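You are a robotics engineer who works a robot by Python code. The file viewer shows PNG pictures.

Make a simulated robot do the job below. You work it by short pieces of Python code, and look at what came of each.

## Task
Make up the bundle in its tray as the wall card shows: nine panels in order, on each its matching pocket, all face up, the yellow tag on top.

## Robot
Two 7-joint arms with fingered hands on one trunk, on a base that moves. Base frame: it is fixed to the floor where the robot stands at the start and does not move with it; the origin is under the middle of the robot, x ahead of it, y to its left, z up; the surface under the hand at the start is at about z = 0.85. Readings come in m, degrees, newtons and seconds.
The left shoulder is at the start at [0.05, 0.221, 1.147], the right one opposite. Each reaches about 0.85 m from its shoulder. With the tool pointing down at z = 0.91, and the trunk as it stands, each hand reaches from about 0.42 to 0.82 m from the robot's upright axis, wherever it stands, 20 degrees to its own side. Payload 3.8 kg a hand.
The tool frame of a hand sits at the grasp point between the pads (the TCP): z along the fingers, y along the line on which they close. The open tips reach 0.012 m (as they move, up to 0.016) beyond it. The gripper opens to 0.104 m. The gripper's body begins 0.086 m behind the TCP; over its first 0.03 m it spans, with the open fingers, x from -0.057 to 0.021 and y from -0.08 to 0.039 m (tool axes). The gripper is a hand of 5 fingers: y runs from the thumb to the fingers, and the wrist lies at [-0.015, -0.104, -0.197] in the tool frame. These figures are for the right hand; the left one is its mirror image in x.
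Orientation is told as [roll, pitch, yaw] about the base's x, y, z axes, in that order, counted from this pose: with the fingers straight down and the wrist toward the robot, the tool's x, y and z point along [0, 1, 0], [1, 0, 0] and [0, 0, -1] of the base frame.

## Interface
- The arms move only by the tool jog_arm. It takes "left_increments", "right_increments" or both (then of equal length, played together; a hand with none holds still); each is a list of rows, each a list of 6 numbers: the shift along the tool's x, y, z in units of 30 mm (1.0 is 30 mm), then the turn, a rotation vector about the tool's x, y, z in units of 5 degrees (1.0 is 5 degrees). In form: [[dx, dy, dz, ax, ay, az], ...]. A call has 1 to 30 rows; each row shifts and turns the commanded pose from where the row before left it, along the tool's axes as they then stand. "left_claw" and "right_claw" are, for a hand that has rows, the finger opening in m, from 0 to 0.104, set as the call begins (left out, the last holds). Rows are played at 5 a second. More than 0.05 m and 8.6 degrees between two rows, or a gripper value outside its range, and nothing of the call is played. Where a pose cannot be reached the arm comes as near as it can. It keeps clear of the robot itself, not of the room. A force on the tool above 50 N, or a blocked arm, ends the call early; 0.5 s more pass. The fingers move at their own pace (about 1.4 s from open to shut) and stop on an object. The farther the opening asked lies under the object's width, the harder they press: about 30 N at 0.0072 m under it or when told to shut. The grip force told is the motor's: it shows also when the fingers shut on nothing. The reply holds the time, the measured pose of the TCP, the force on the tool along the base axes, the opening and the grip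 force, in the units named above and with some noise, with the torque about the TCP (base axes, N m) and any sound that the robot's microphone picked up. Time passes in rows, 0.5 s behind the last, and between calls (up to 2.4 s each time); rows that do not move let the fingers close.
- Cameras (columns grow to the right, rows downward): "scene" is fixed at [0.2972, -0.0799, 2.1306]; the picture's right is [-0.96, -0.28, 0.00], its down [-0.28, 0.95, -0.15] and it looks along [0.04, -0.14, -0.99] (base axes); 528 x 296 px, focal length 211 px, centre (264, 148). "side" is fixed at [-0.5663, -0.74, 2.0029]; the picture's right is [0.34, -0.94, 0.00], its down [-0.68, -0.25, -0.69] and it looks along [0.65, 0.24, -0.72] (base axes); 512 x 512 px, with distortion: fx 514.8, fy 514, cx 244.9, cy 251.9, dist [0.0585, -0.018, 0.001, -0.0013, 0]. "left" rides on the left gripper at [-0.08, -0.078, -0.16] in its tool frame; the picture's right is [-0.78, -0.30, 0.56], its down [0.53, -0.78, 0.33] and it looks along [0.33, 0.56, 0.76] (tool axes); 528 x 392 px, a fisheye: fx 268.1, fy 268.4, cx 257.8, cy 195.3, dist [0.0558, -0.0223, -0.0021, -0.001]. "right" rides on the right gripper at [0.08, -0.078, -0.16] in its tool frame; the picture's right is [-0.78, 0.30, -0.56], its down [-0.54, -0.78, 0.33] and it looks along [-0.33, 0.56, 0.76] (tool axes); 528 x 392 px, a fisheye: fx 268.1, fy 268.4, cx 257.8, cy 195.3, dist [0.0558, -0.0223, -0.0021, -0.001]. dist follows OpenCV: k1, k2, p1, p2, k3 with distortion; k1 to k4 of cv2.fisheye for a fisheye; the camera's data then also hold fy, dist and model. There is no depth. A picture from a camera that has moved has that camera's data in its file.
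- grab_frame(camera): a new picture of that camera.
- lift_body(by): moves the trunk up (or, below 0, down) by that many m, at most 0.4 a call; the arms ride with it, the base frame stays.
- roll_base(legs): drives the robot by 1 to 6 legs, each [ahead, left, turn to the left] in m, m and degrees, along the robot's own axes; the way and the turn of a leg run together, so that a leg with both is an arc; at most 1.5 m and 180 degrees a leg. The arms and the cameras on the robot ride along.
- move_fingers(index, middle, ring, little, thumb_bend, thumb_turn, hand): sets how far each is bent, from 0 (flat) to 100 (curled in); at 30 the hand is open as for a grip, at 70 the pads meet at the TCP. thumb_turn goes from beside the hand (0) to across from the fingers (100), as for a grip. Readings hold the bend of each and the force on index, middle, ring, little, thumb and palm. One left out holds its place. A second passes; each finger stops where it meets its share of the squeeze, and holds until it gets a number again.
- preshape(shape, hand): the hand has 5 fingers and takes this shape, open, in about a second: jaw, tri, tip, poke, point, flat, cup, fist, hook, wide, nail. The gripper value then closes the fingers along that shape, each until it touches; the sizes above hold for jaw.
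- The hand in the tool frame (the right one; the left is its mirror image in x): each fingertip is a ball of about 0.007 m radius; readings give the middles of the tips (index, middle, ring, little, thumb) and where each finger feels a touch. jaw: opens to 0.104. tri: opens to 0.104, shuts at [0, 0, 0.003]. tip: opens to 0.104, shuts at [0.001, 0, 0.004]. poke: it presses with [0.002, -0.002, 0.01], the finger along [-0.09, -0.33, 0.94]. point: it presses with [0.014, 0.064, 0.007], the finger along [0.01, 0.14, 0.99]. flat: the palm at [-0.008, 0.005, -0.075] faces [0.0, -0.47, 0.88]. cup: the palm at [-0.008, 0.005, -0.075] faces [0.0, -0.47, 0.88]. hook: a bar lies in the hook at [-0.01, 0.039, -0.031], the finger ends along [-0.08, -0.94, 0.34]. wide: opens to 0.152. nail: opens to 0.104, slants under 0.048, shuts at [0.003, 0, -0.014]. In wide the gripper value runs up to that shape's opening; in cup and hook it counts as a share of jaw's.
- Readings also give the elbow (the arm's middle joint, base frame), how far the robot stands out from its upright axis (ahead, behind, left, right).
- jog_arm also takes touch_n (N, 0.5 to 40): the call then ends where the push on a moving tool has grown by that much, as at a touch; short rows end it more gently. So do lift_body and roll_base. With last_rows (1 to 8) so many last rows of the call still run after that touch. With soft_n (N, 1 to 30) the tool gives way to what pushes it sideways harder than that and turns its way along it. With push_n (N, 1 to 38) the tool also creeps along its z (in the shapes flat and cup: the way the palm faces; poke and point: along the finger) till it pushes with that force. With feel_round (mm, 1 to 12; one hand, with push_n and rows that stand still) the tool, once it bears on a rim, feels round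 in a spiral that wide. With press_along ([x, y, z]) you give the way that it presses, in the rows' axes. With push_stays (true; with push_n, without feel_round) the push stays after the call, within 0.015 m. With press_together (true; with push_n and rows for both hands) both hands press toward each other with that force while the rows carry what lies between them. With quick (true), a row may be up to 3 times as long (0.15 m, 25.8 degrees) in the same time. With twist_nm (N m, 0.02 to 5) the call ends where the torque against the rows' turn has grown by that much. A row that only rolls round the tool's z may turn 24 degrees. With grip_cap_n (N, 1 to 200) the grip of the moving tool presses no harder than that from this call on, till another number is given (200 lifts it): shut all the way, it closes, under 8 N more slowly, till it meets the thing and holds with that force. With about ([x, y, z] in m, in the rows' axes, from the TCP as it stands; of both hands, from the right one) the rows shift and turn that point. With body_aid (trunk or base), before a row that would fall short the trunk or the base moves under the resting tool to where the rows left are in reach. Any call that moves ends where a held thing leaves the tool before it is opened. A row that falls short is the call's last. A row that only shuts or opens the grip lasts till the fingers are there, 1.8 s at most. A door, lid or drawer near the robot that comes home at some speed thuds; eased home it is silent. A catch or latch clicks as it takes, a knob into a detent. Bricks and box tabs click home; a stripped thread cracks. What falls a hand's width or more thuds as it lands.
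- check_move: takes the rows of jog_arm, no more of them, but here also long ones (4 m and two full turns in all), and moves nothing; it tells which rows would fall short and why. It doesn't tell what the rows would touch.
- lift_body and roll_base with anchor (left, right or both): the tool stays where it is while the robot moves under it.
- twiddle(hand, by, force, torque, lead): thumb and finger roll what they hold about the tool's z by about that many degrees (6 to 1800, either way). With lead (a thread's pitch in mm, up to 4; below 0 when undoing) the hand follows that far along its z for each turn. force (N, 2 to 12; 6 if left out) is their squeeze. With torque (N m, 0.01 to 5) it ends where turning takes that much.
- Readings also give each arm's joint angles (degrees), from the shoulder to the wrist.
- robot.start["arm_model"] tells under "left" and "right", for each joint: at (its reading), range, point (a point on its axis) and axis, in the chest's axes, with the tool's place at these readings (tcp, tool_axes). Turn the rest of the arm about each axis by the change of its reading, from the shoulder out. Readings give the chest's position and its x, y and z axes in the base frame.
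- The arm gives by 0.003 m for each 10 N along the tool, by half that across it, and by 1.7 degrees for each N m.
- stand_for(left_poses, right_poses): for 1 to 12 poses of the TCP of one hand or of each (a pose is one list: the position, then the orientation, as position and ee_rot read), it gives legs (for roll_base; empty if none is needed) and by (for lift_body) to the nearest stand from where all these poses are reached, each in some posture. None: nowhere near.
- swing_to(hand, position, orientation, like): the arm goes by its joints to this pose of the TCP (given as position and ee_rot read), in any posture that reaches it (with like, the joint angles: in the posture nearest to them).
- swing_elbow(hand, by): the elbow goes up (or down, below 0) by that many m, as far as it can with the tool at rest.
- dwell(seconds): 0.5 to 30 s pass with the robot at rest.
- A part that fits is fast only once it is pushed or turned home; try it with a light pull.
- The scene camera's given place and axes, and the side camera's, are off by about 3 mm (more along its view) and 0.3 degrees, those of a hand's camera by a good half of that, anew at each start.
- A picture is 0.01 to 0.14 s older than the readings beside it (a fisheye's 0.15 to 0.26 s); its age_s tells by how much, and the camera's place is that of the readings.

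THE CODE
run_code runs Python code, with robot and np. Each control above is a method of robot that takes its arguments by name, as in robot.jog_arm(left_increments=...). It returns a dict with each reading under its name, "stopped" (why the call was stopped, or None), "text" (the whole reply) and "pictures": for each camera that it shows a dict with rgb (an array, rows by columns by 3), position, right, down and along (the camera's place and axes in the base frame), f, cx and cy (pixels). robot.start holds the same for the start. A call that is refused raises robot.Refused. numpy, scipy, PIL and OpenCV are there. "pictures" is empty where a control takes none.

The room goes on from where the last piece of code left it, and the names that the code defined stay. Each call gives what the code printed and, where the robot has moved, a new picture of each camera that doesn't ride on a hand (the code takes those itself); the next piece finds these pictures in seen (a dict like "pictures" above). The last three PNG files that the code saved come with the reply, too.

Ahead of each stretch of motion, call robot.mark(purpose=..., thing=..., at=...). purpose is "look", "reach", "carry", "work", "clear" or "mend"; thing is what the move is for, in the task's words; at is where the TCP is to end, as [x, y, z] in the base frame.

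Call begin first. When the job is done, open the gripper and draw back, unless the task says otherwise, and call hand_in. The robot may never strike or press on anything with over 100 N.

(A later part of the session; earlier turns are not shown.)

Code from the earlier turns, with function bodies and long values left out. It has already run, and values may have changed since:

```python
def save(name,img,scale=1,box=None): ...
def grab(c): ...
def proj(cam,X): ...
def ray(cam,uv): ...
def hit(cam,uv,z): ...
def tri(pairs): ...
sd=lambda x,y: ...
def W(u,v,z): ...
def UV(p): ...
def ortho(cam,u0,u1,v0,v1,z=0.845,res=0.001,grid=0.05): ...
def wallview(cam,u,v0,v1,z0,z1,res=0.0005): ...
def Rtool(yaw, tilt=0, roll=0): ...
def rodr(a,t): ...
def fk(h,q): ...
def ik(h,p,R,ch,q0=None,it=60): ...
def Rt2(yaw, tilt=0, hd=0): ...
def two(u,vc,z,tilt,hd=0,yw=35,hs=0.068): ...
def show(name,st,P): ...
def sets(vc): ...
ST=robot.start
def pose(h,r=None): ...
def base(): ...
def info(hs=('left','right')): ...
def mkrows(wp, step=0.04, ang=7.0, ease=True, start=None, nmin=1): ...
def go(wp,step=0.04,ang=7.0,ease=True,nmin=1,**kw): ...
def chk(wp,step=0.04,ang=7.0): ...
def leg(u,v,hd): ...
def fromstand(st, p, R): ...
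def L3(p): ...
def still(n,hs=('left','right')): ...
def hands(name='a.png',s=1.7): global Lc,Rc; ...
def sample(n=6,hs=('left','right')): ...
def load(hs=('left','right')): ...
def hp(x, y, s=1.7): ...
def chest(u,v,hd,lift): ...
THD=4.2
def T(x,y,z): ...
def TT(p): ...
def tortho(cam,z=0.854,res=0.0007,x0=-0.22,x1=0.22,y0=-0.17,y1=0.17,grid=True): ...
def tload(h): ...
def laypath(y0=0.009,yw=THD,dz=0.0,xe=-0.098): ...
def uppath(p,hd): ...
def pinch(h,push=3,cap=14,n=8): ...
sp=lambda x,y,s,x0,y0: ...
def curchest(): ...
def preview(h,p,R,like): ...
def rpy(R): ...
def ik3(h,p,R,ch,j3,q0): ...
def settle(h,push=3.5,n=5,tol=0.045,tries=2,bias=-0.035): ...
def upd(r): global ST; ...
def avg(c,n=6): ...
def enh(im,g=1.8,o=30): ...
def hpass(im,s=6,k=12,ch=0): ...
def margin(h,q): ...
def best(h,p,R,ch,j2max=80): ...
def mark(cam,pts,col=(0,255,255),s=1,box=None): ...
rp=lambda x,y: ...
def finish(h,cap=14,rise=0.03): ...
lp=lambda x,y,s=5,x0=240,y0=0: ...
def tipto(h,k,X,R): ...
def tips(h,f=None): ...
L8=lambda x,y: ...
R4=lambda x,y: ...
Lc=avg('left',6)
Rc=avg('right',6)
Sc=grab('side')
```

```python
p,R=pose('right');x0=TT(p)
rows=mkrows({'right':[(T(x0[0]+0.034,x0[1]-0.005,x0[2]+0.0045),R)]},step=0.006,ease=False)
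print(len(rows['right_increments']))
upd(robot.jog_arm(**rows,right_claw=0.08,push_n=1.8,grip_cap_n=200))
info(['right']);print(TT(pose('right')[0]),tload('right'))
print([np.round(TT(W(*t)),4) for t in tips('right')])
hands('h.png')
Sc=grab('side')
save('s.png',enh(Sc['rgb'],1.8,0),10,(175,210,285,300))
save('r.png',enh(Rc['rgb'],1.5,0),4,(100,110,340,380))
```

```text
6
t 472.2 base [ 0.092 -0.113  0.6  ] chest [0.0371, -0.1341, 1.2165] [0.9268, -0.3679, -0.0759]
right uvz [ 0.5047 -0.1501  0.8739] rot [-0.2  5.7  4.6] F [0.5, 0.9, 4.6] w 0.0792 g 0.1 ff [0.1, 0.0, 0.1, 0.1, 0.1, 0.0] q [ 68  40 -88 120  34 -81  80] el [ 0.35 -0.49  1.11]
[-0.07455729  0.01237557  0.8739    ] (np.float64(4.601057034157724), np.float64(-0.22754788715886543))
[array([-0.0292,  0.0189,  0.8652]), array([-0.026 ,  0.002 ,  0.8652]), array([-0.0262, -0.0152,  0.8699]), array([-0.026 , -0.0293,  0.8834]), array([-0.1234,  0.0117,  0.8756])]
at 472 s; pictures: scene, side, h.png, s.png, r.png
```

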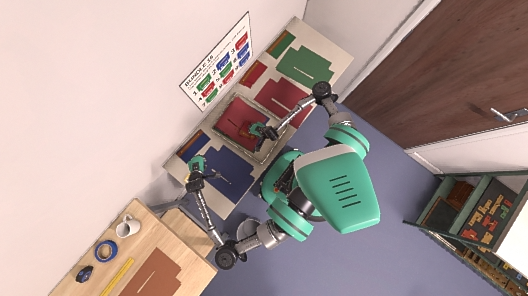

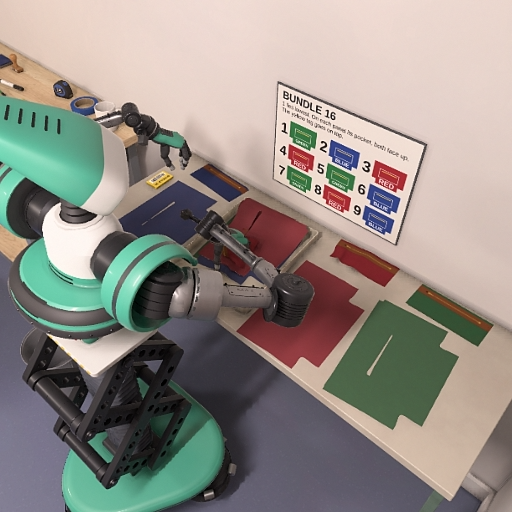

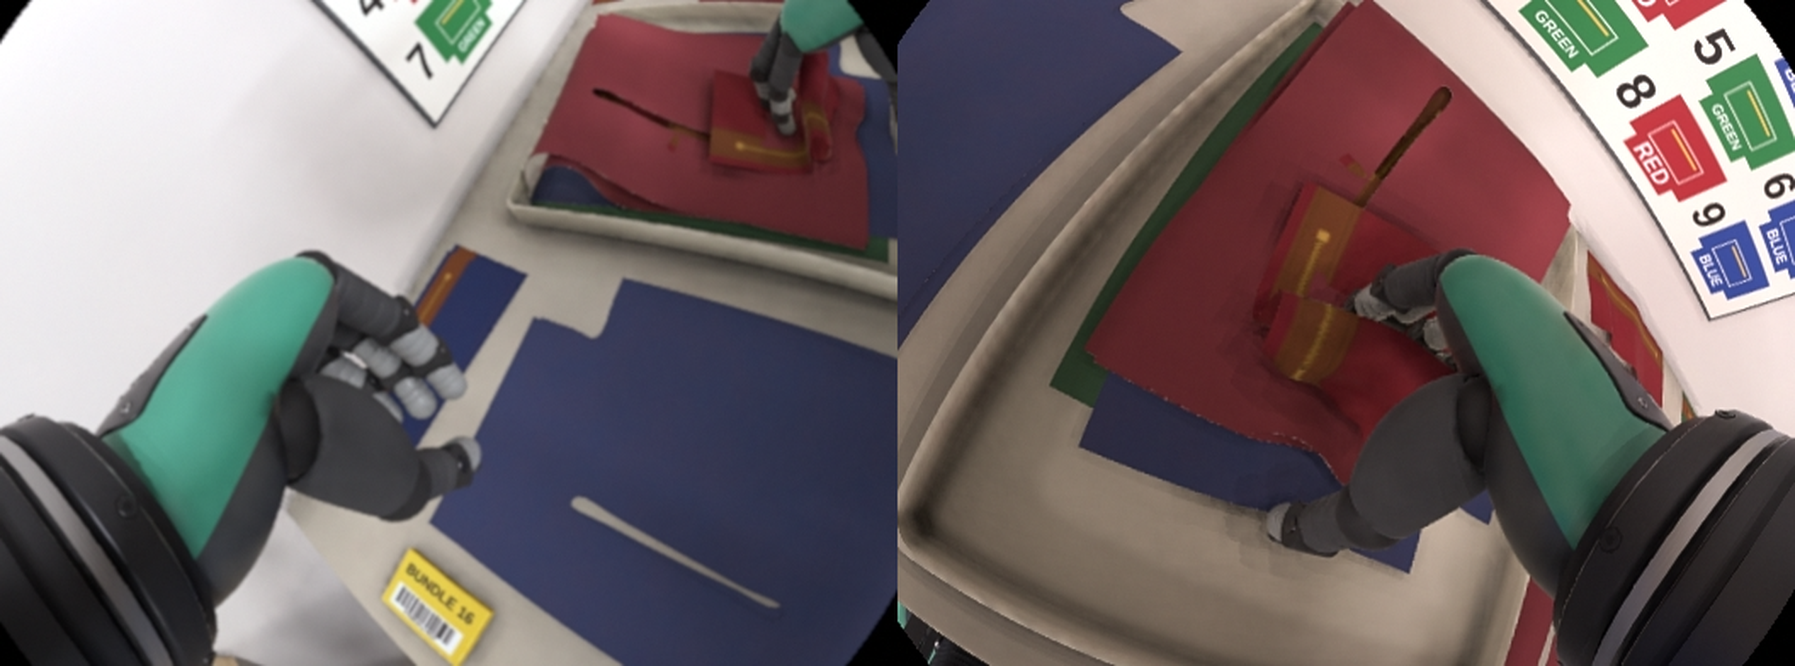

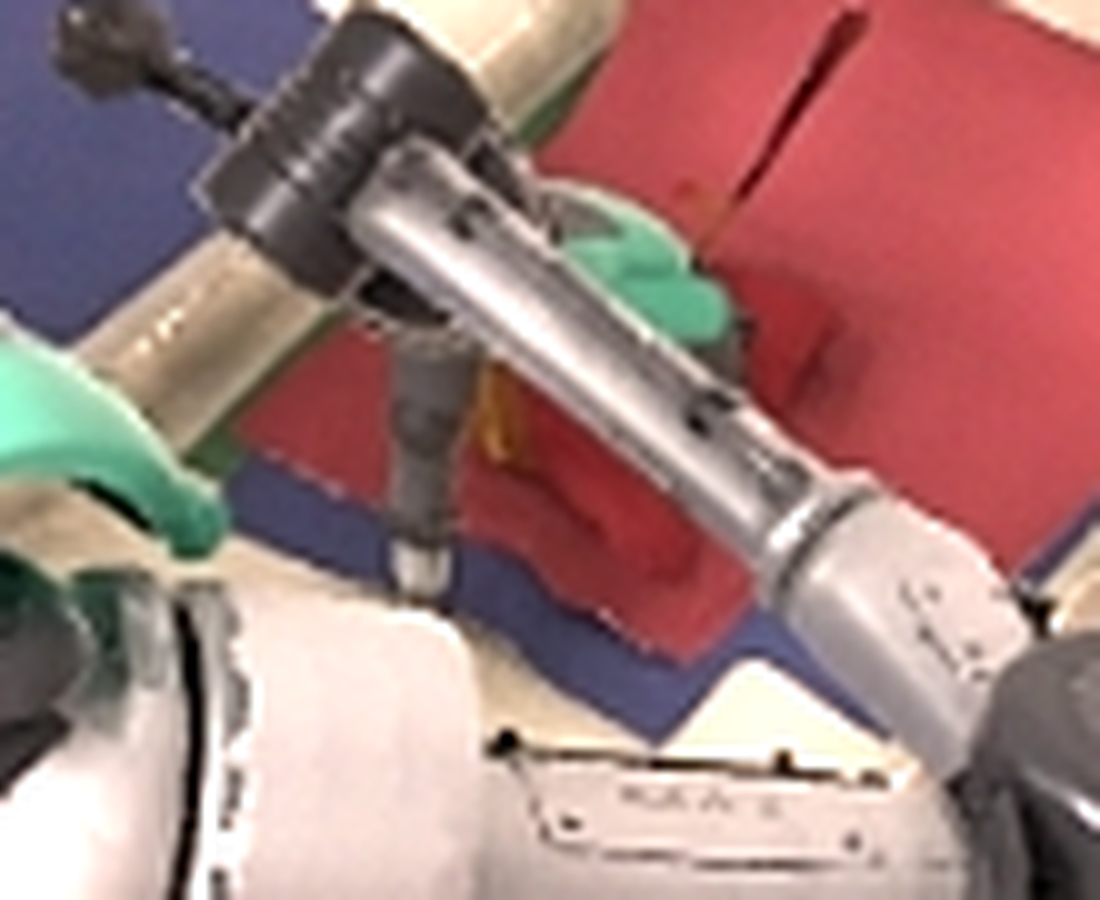

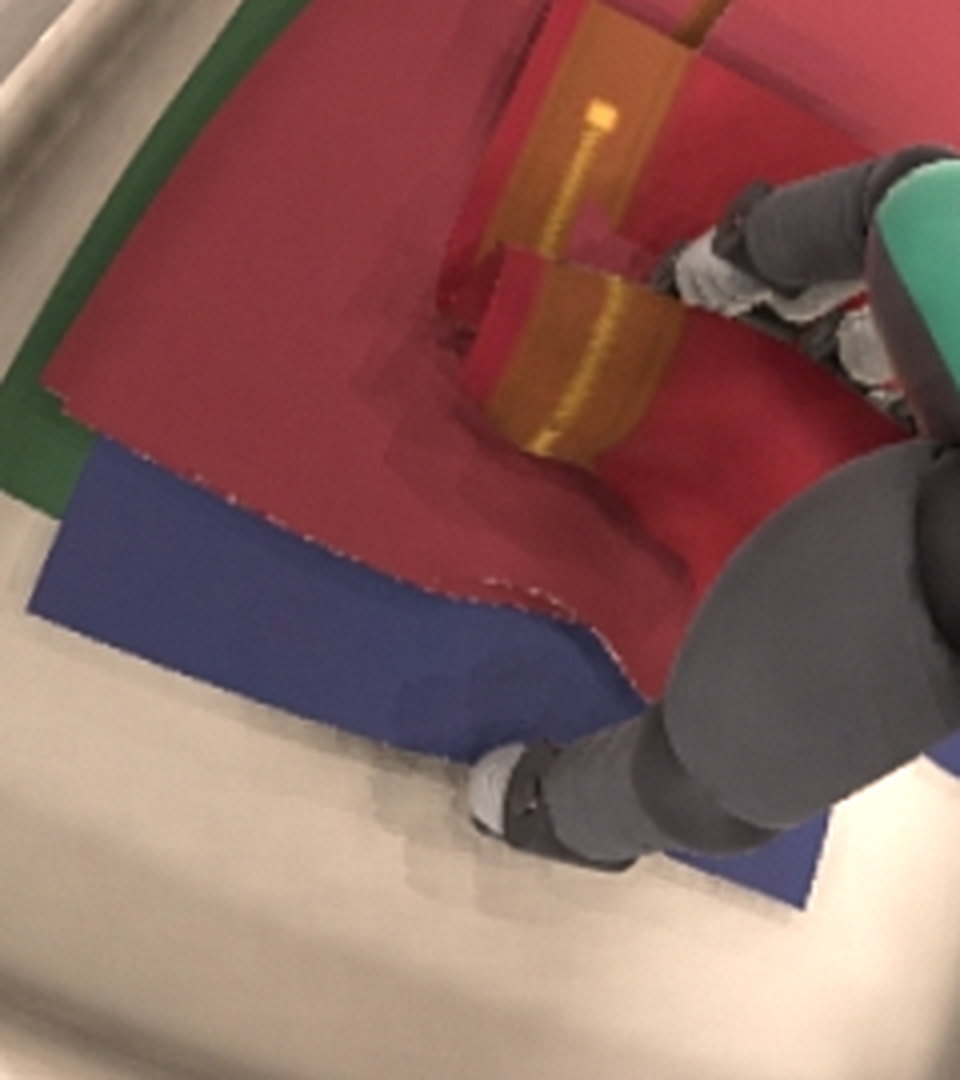

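```python
Lc=avg('left',5);Rc=avg('right',5);Sc=avg('side',5)
save('a.png',np.hstack([enh(tortho(Lc,0.862,x0=-0.22,x1=0.27),1.4,0),enh(tortho(Rc,0.858,x0=-0.22,x1=0.27),1.4,0),enh(tortho(Sc,0.86,x0=-0.22,x1=0.27),1.2,0)]))
save('l.png',enh(Lc['rgb'],1.5,0),6,(290,0,528,170))
save('s.png',enh(Sc['rgb'],1.3,0),7,(180,180,335,320))
```

```text
at 472 s; pictures: a.png, l.png, s.png
```

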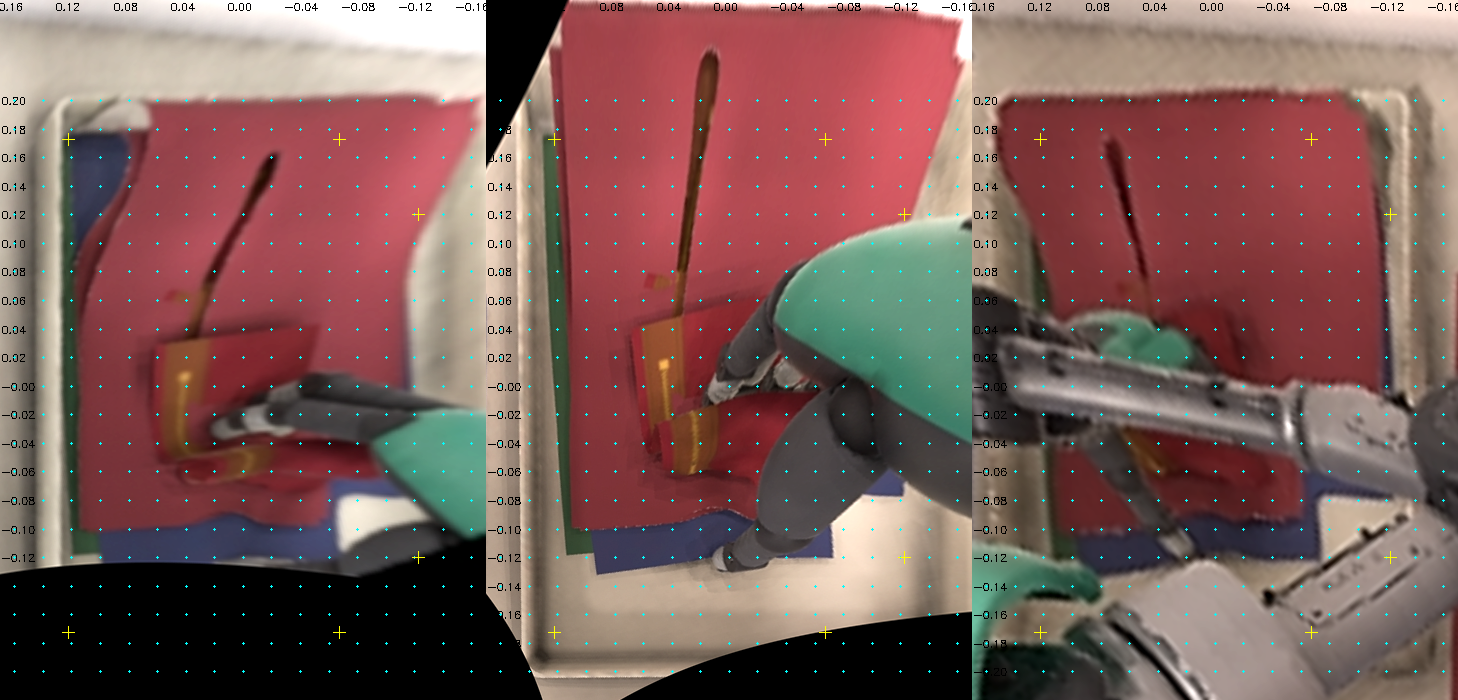

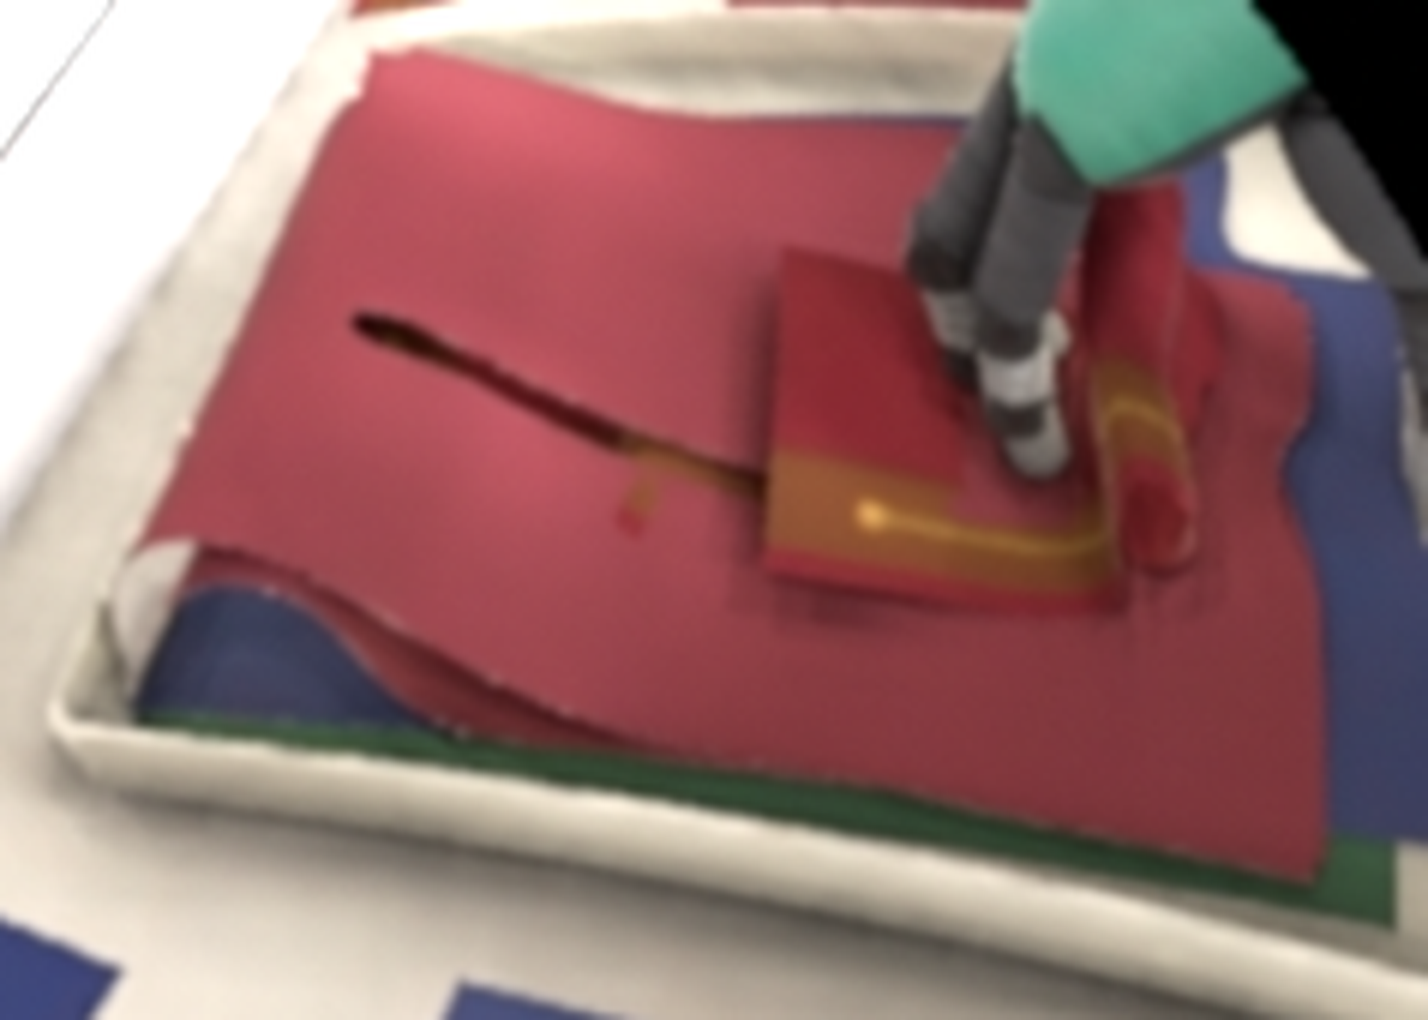

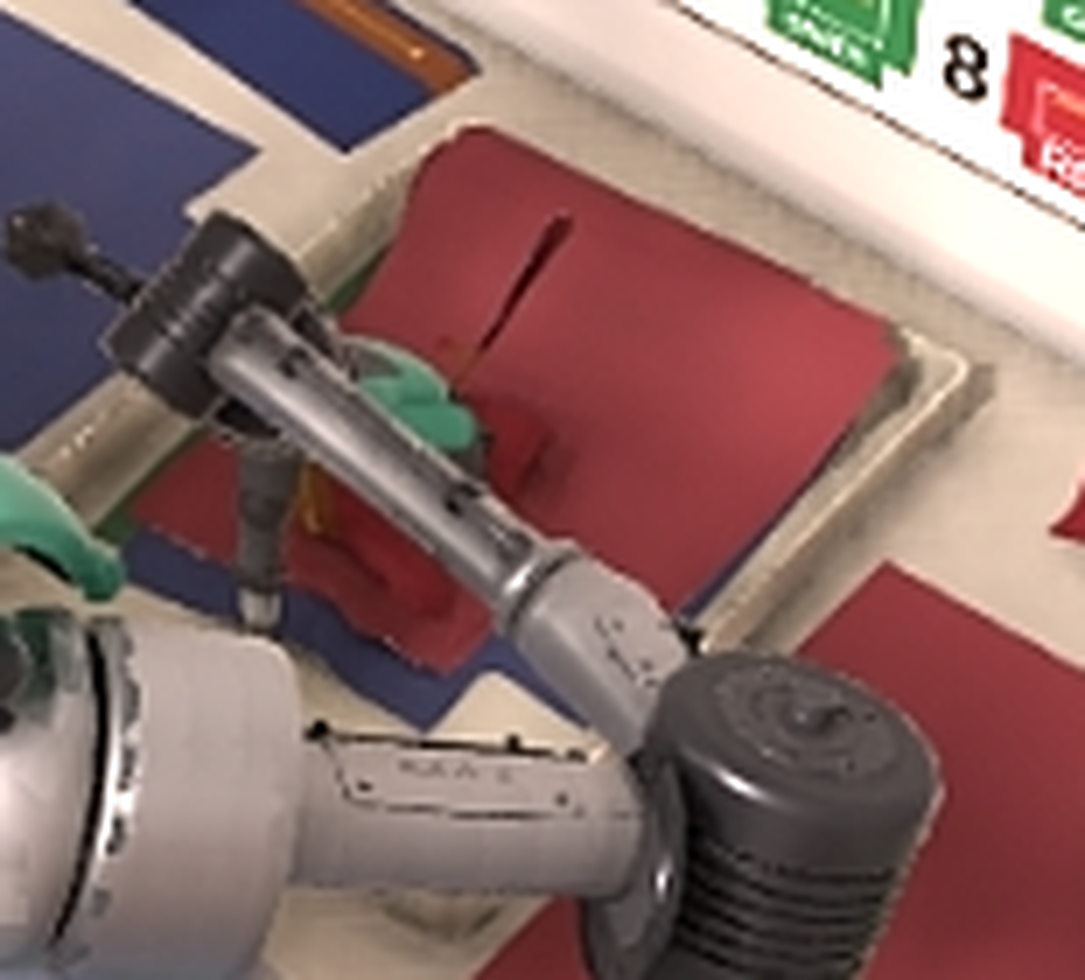

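```python
robot.mark(purpose='mend',thing='pile in the tray, dragged forward',at=[float(x) for x in T(-0.115,0.014,0.872)])
p,R=pose('right');x0=TT(p)
rows=mkrows({'right':[(T(x0[0]-0.040,x0[1]+0.002,x0[2]-0.002),R)]},step=0.007,ease=False)
upd(robot.jog_arm(**rows,right_claw=0.045,push_n=3.5))
info(['right']);print(TT(pose('right')[0]),tload('right'))
print([np.round(TT(W(*t)),4) for t in tips('right')])
Lc=avg('left',3);Rc=avg('right',3);Sc=avg('side',3)
save('a.png',np.hstack([enh(tortho(Lc,0.862),1.4,0),enh(tortho(Rc,0.858),1.4,0),enh(tortho(Sc,0.86),1.2,0)]))
save('l.png',enh(Lc['rgb'],1.5,0),6,(290,0,528,170))
save('r.png',enh(Rc['rgb'],1.5,0),2.5)
```

```text
t 474.0 base [ 0.092 -0.113  0.5  ] chest [0.0374, -0.1344, 1.2164] [0.9267, -0.3679, -0.0763]
right uvz [ 0.4639 -0.1528  0.8722] rot [-0.1  6.1  4.4] F [0.5, 0.4, 2.5] w 0.0449 g 0.0 ff [0.0, 0.0, 0.0, 0.0, 0.0, 0.1] q [ 66  41 -89 128  31 -85  84] el [ 0.34 -0.5   1.1 ]
[-0.1154446   0.01265434  0.8722    ] (np.float64(2.5243672994123303), np.float64(-0.09487951949316502))
[array([-0.0867,  0.0183,  0.8649]), array([-0.0862,  0.0013,  0.8653]), array([-0.0855, -0.0151,  0.8691]), array([-0.082 , -0.0304,  0.881 ]), array([-0.1458,  0.0127,  0.8721])]
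at 474 s; pictures: scene, side, a.png, l.png, r.png
```

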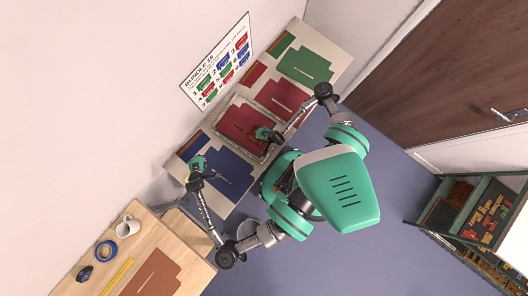

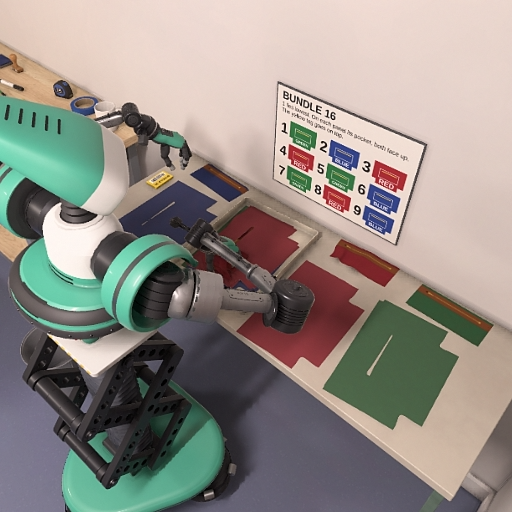

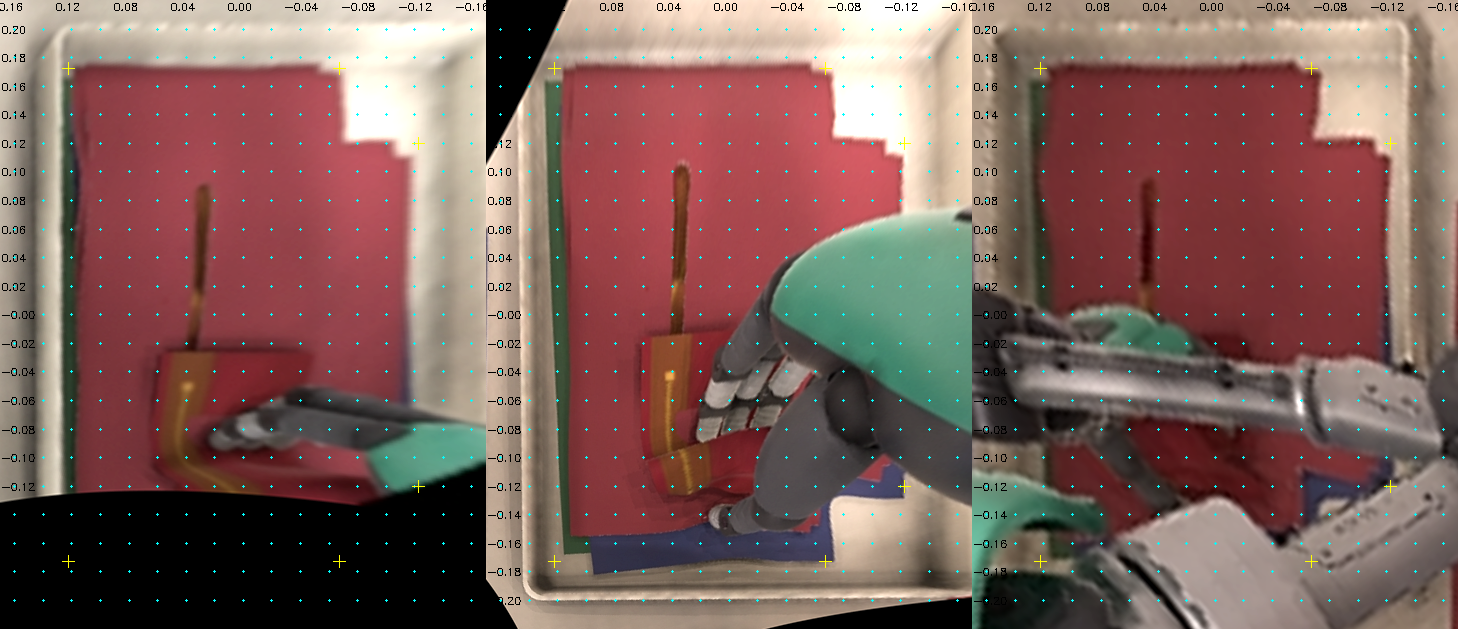

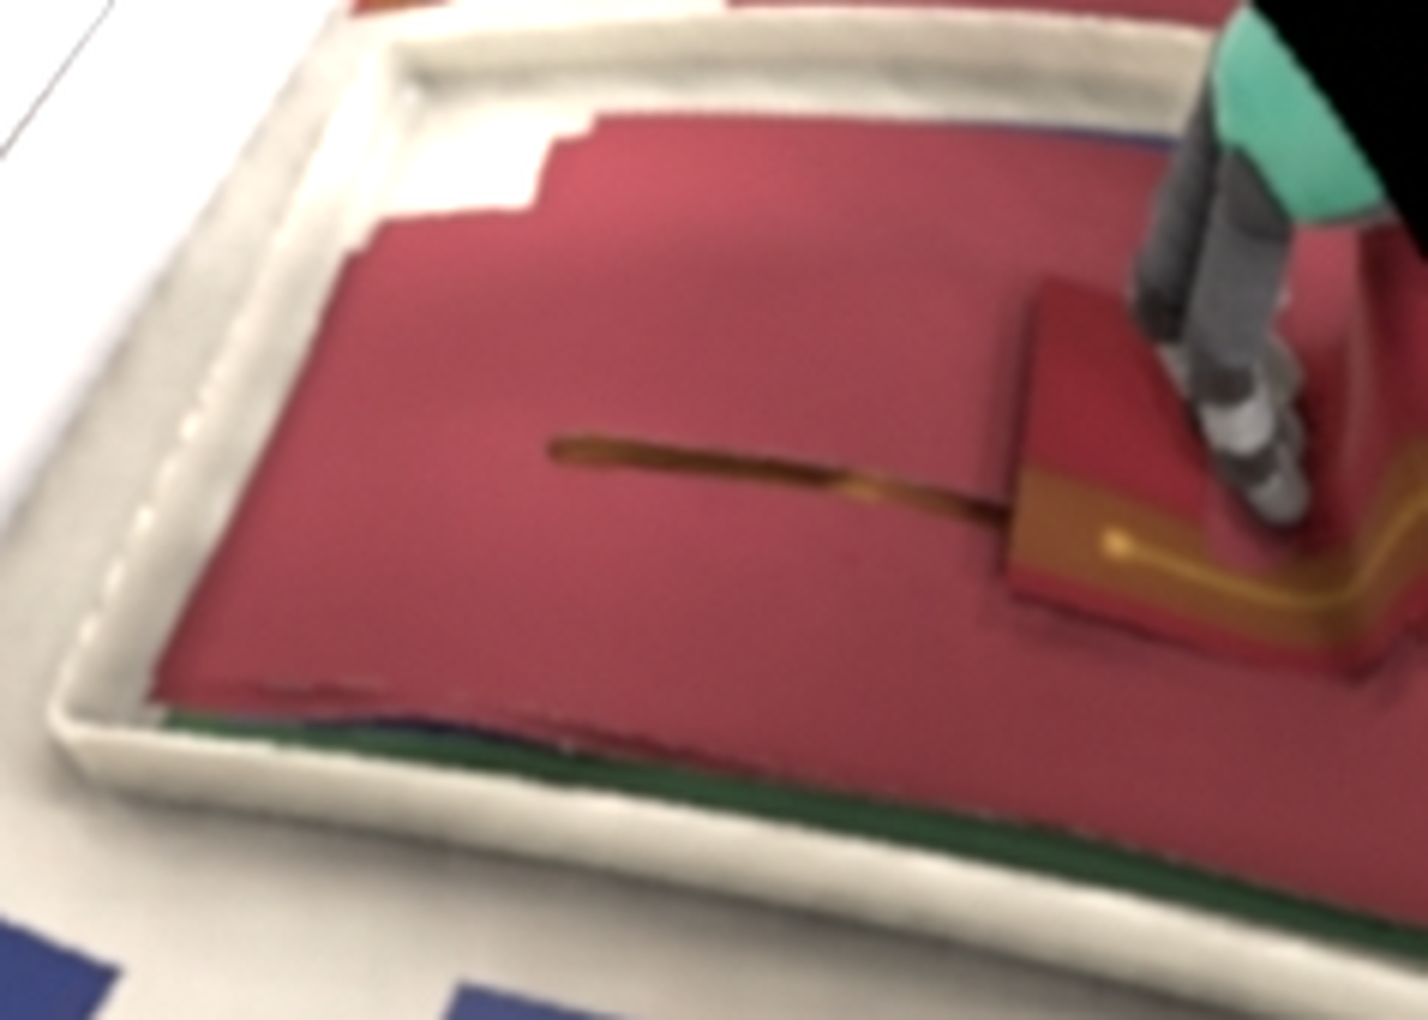

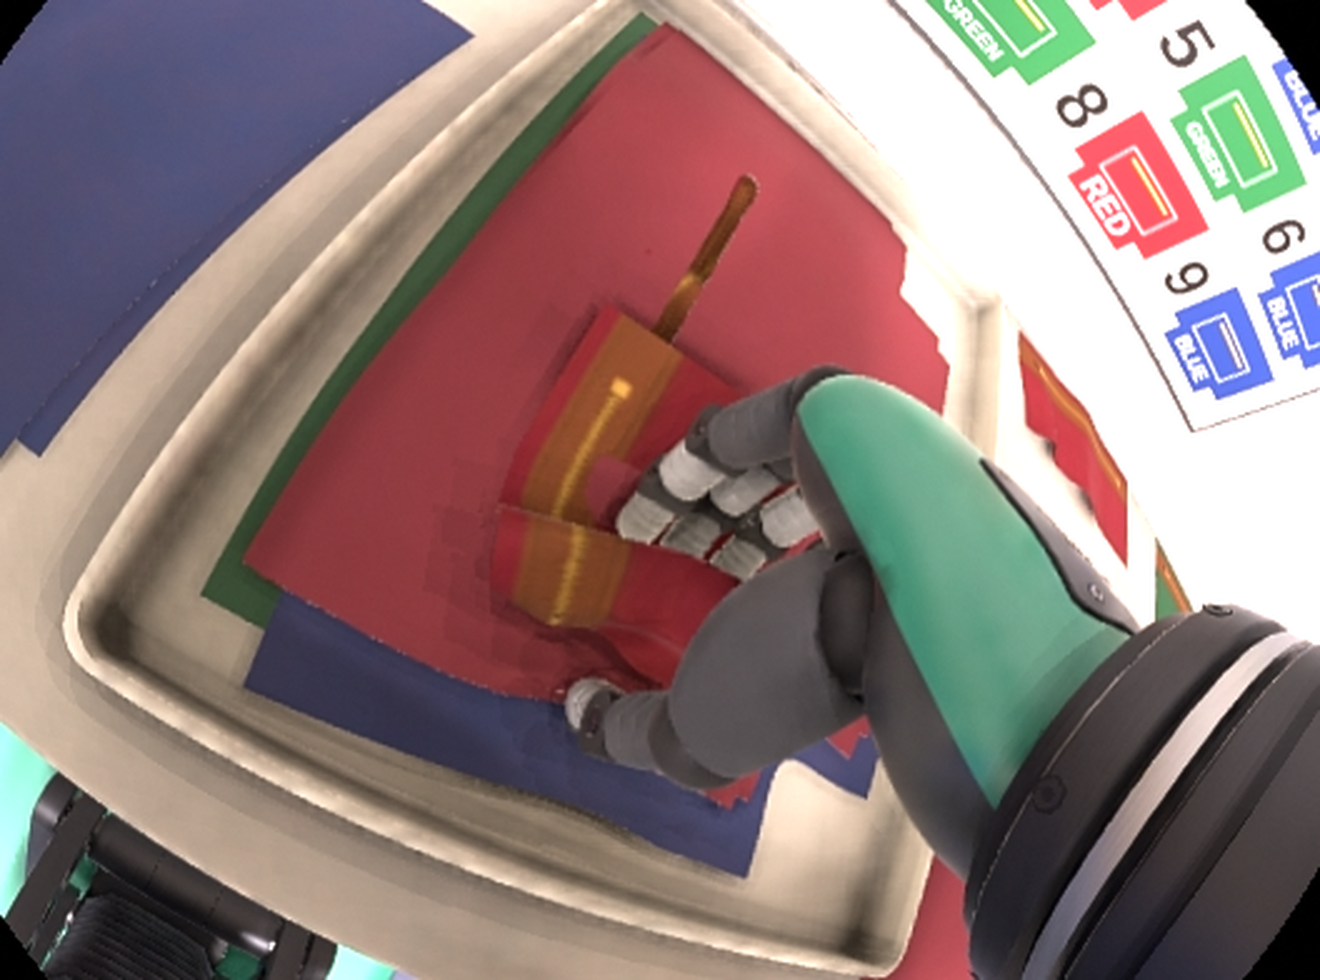

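```python
p,R=pose('right');x0=TT(p)
go({'right':[(T(x0[0]-0.007,x0[1],x0[2]-0.0003),R)]},step=0.004,ease=False)
robot.mark(purpose='mend',thing='red pocket, rolled near end',at=[float(x) for x in T(-0.118,-0.022,0.893)])
go({'right':[(T(x0[0]-0.006,x0[1]-0.002,0.886),Rtool(THD,-3)),(T(-0.118,-0.022,0.895),Rtool(THD+3,0))]},step=0.015,right_claw=0.055)
info(['right']);print(TT(pose('right')[0]),tload('right'))
Lc=avg('left',3);Rc=avg('right',4);Sc=avg('side',5)
save('a.png',np.hstack([enh(tortho(Lc,0.862),1.4,0),enh(tortho(Rc,0.862),1.4,0),enh(tortho(Sc,0.86),1.2,0)]))
save('s.png',enh(Sc['rgb'],1.8,0),10,(175,210,285,300))
save('r.png',enh(Rc['rgb'],1.6,0),5,(100,120,340,340))
```

```text
t 476.3 base [ 0.092 -0.113  0.5  ] chest [0.0375, -0.1345, 1.2164] [0.9267, -0.3679, -0.0764]
right uvz [ 0.4634 -0.1887  0.8918] rot [0.  0.3 7.4] F [0.2, 0.3, 0.1] w 0.0538 g 0.0 ff [0.0, 0.0, 0.1, 0.0, 0.0, 0.0] q [ 66  52 -89 136  26 -81  81] el [ 0.31 -0.54  1.11]
[-0.11856183 -0.02305676  0.8918    ] (np.float64(0.10060982825873097), np.float64(0.007663372738073717))
at 476 s; pictures: scene, side, a.png, s.png, r.png
```

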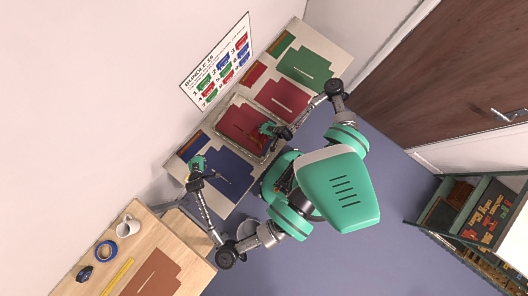

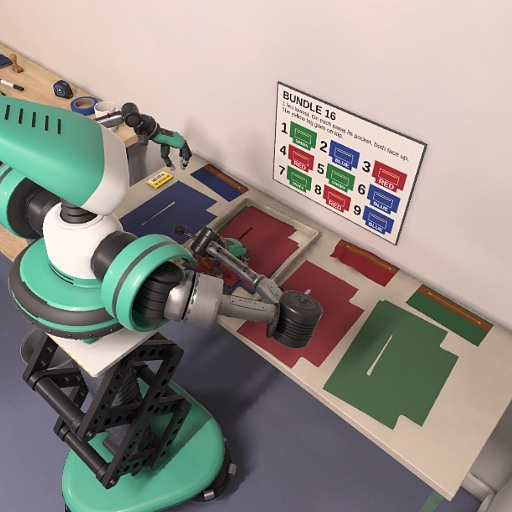

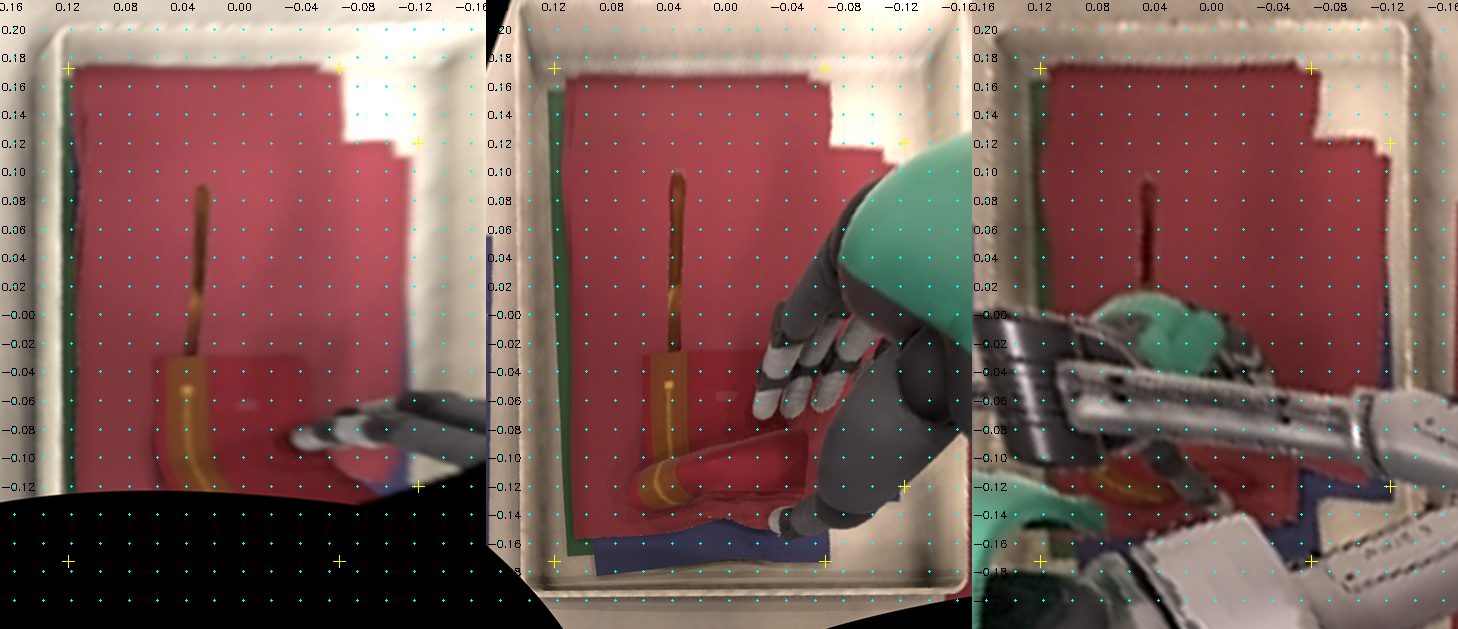

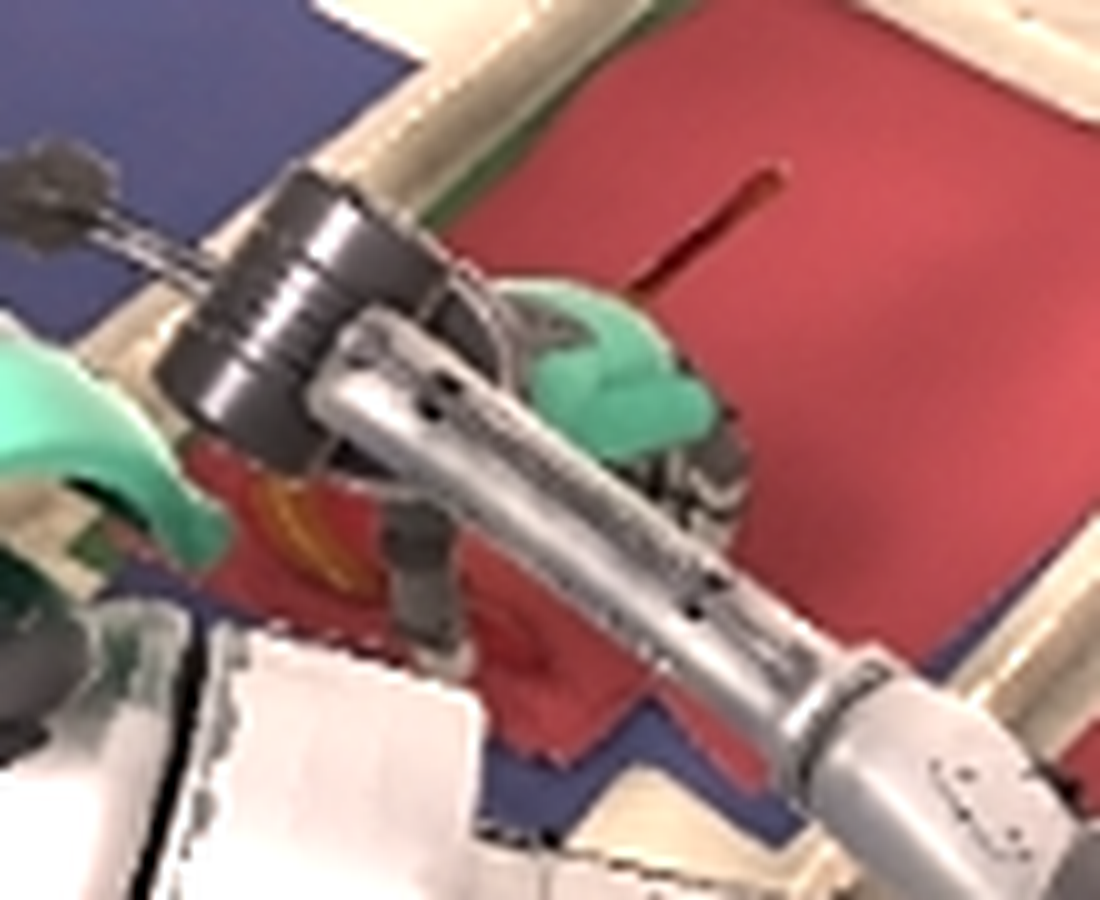

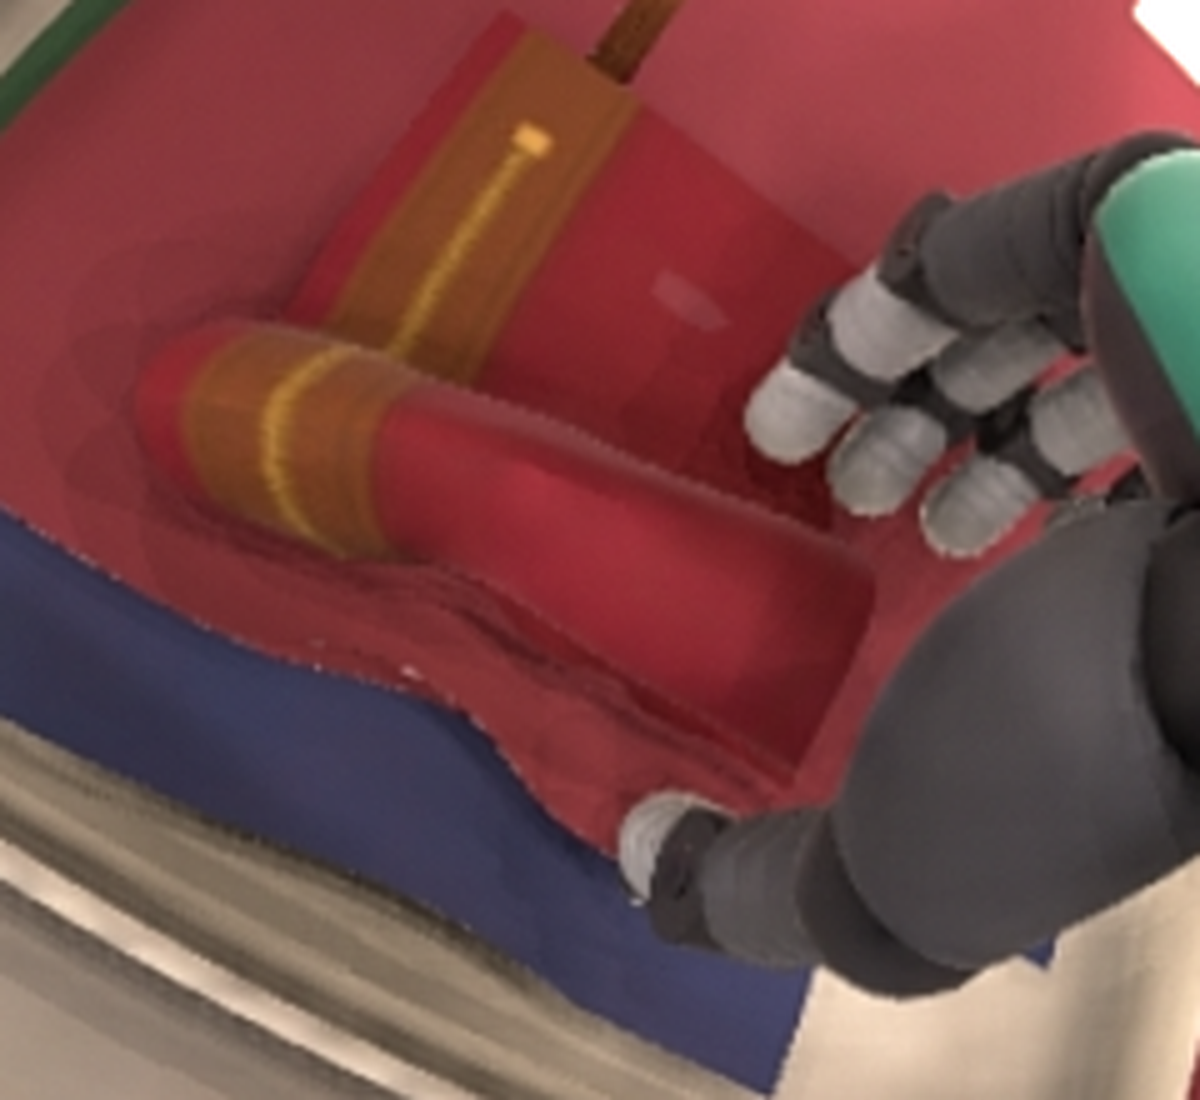

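```python
go({'right':[(T(-0.114,-0.021,0.888),Rtool(THD+5,0))]},step=0.004,ease=False,right_claw=0.0,grip_cap_n=9)
for k in range(3):
    if ST['right_grasp_force']>6: break
    upd(robot.jog_arm(**still(2,['right'])))
print(ST['right_gripper_width'],ST['right_grasp_force'])
wp={'right':[(T(-0.108,-0.021,0.912),Rtool(THD+5,-6)),(T(-0.09,-0.021,0.945),Rtool(THD+4,-18))]}
print(chk(wp,0.02)['text'][:40])
go(wp,step=0.02)
info(['right']);print(TT(pose('right')[0]),tload('right'))
Lc=avg('left',3);Rc=avg('right',4);Sc=avg('side',5)
save('l.png',enh(Lc['rgb'],1.8,0),8,(400,0,528,130))
save('s.png',enh(Sc['rgb'],1.8,0),10,(175,210,285,300))
save('r.png',enh(Rc['rgb'],1.6,0),5,(100,120,340,340))
```

```text
0.0002 8.9
every row is in reach
right fingertips at the last pose, as now bent (base frame): [[0.389, -0.349, 0.94], [0.384, -0.369, 0.94], [0.379, -0.384, 0.945], [0.382, -0.399, 0.956], [0.378, -0.357, 0.943]]
every row is in reach
right fingertips a
t 480.8 base [ 0.092 -0.113  0.5  ] chest [0.0363, -0.1338, 1.2152] [0.9266, -0.3679, -0.0772]
right uvz [ 0.4914 -0.1854  0.9448] rot [-0.2 18.   8.1] F [-0.5, 0.0, -0.7] w 0.0002 g 8.6 ff [0.0, 0.0, 0.1, 0.0, 0.0, 0.1] q [ 76  45 -80 122  60 -87  67] el [ 0.35 -0.51  1.14]
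[-0.09047057 -0.02181532  0.9448    ] (np.float64(-0.8160132476234344), np.float64(0.024386717111151847))
at 481 s; pictures: scene, side, l.png, s.png, r.png
```

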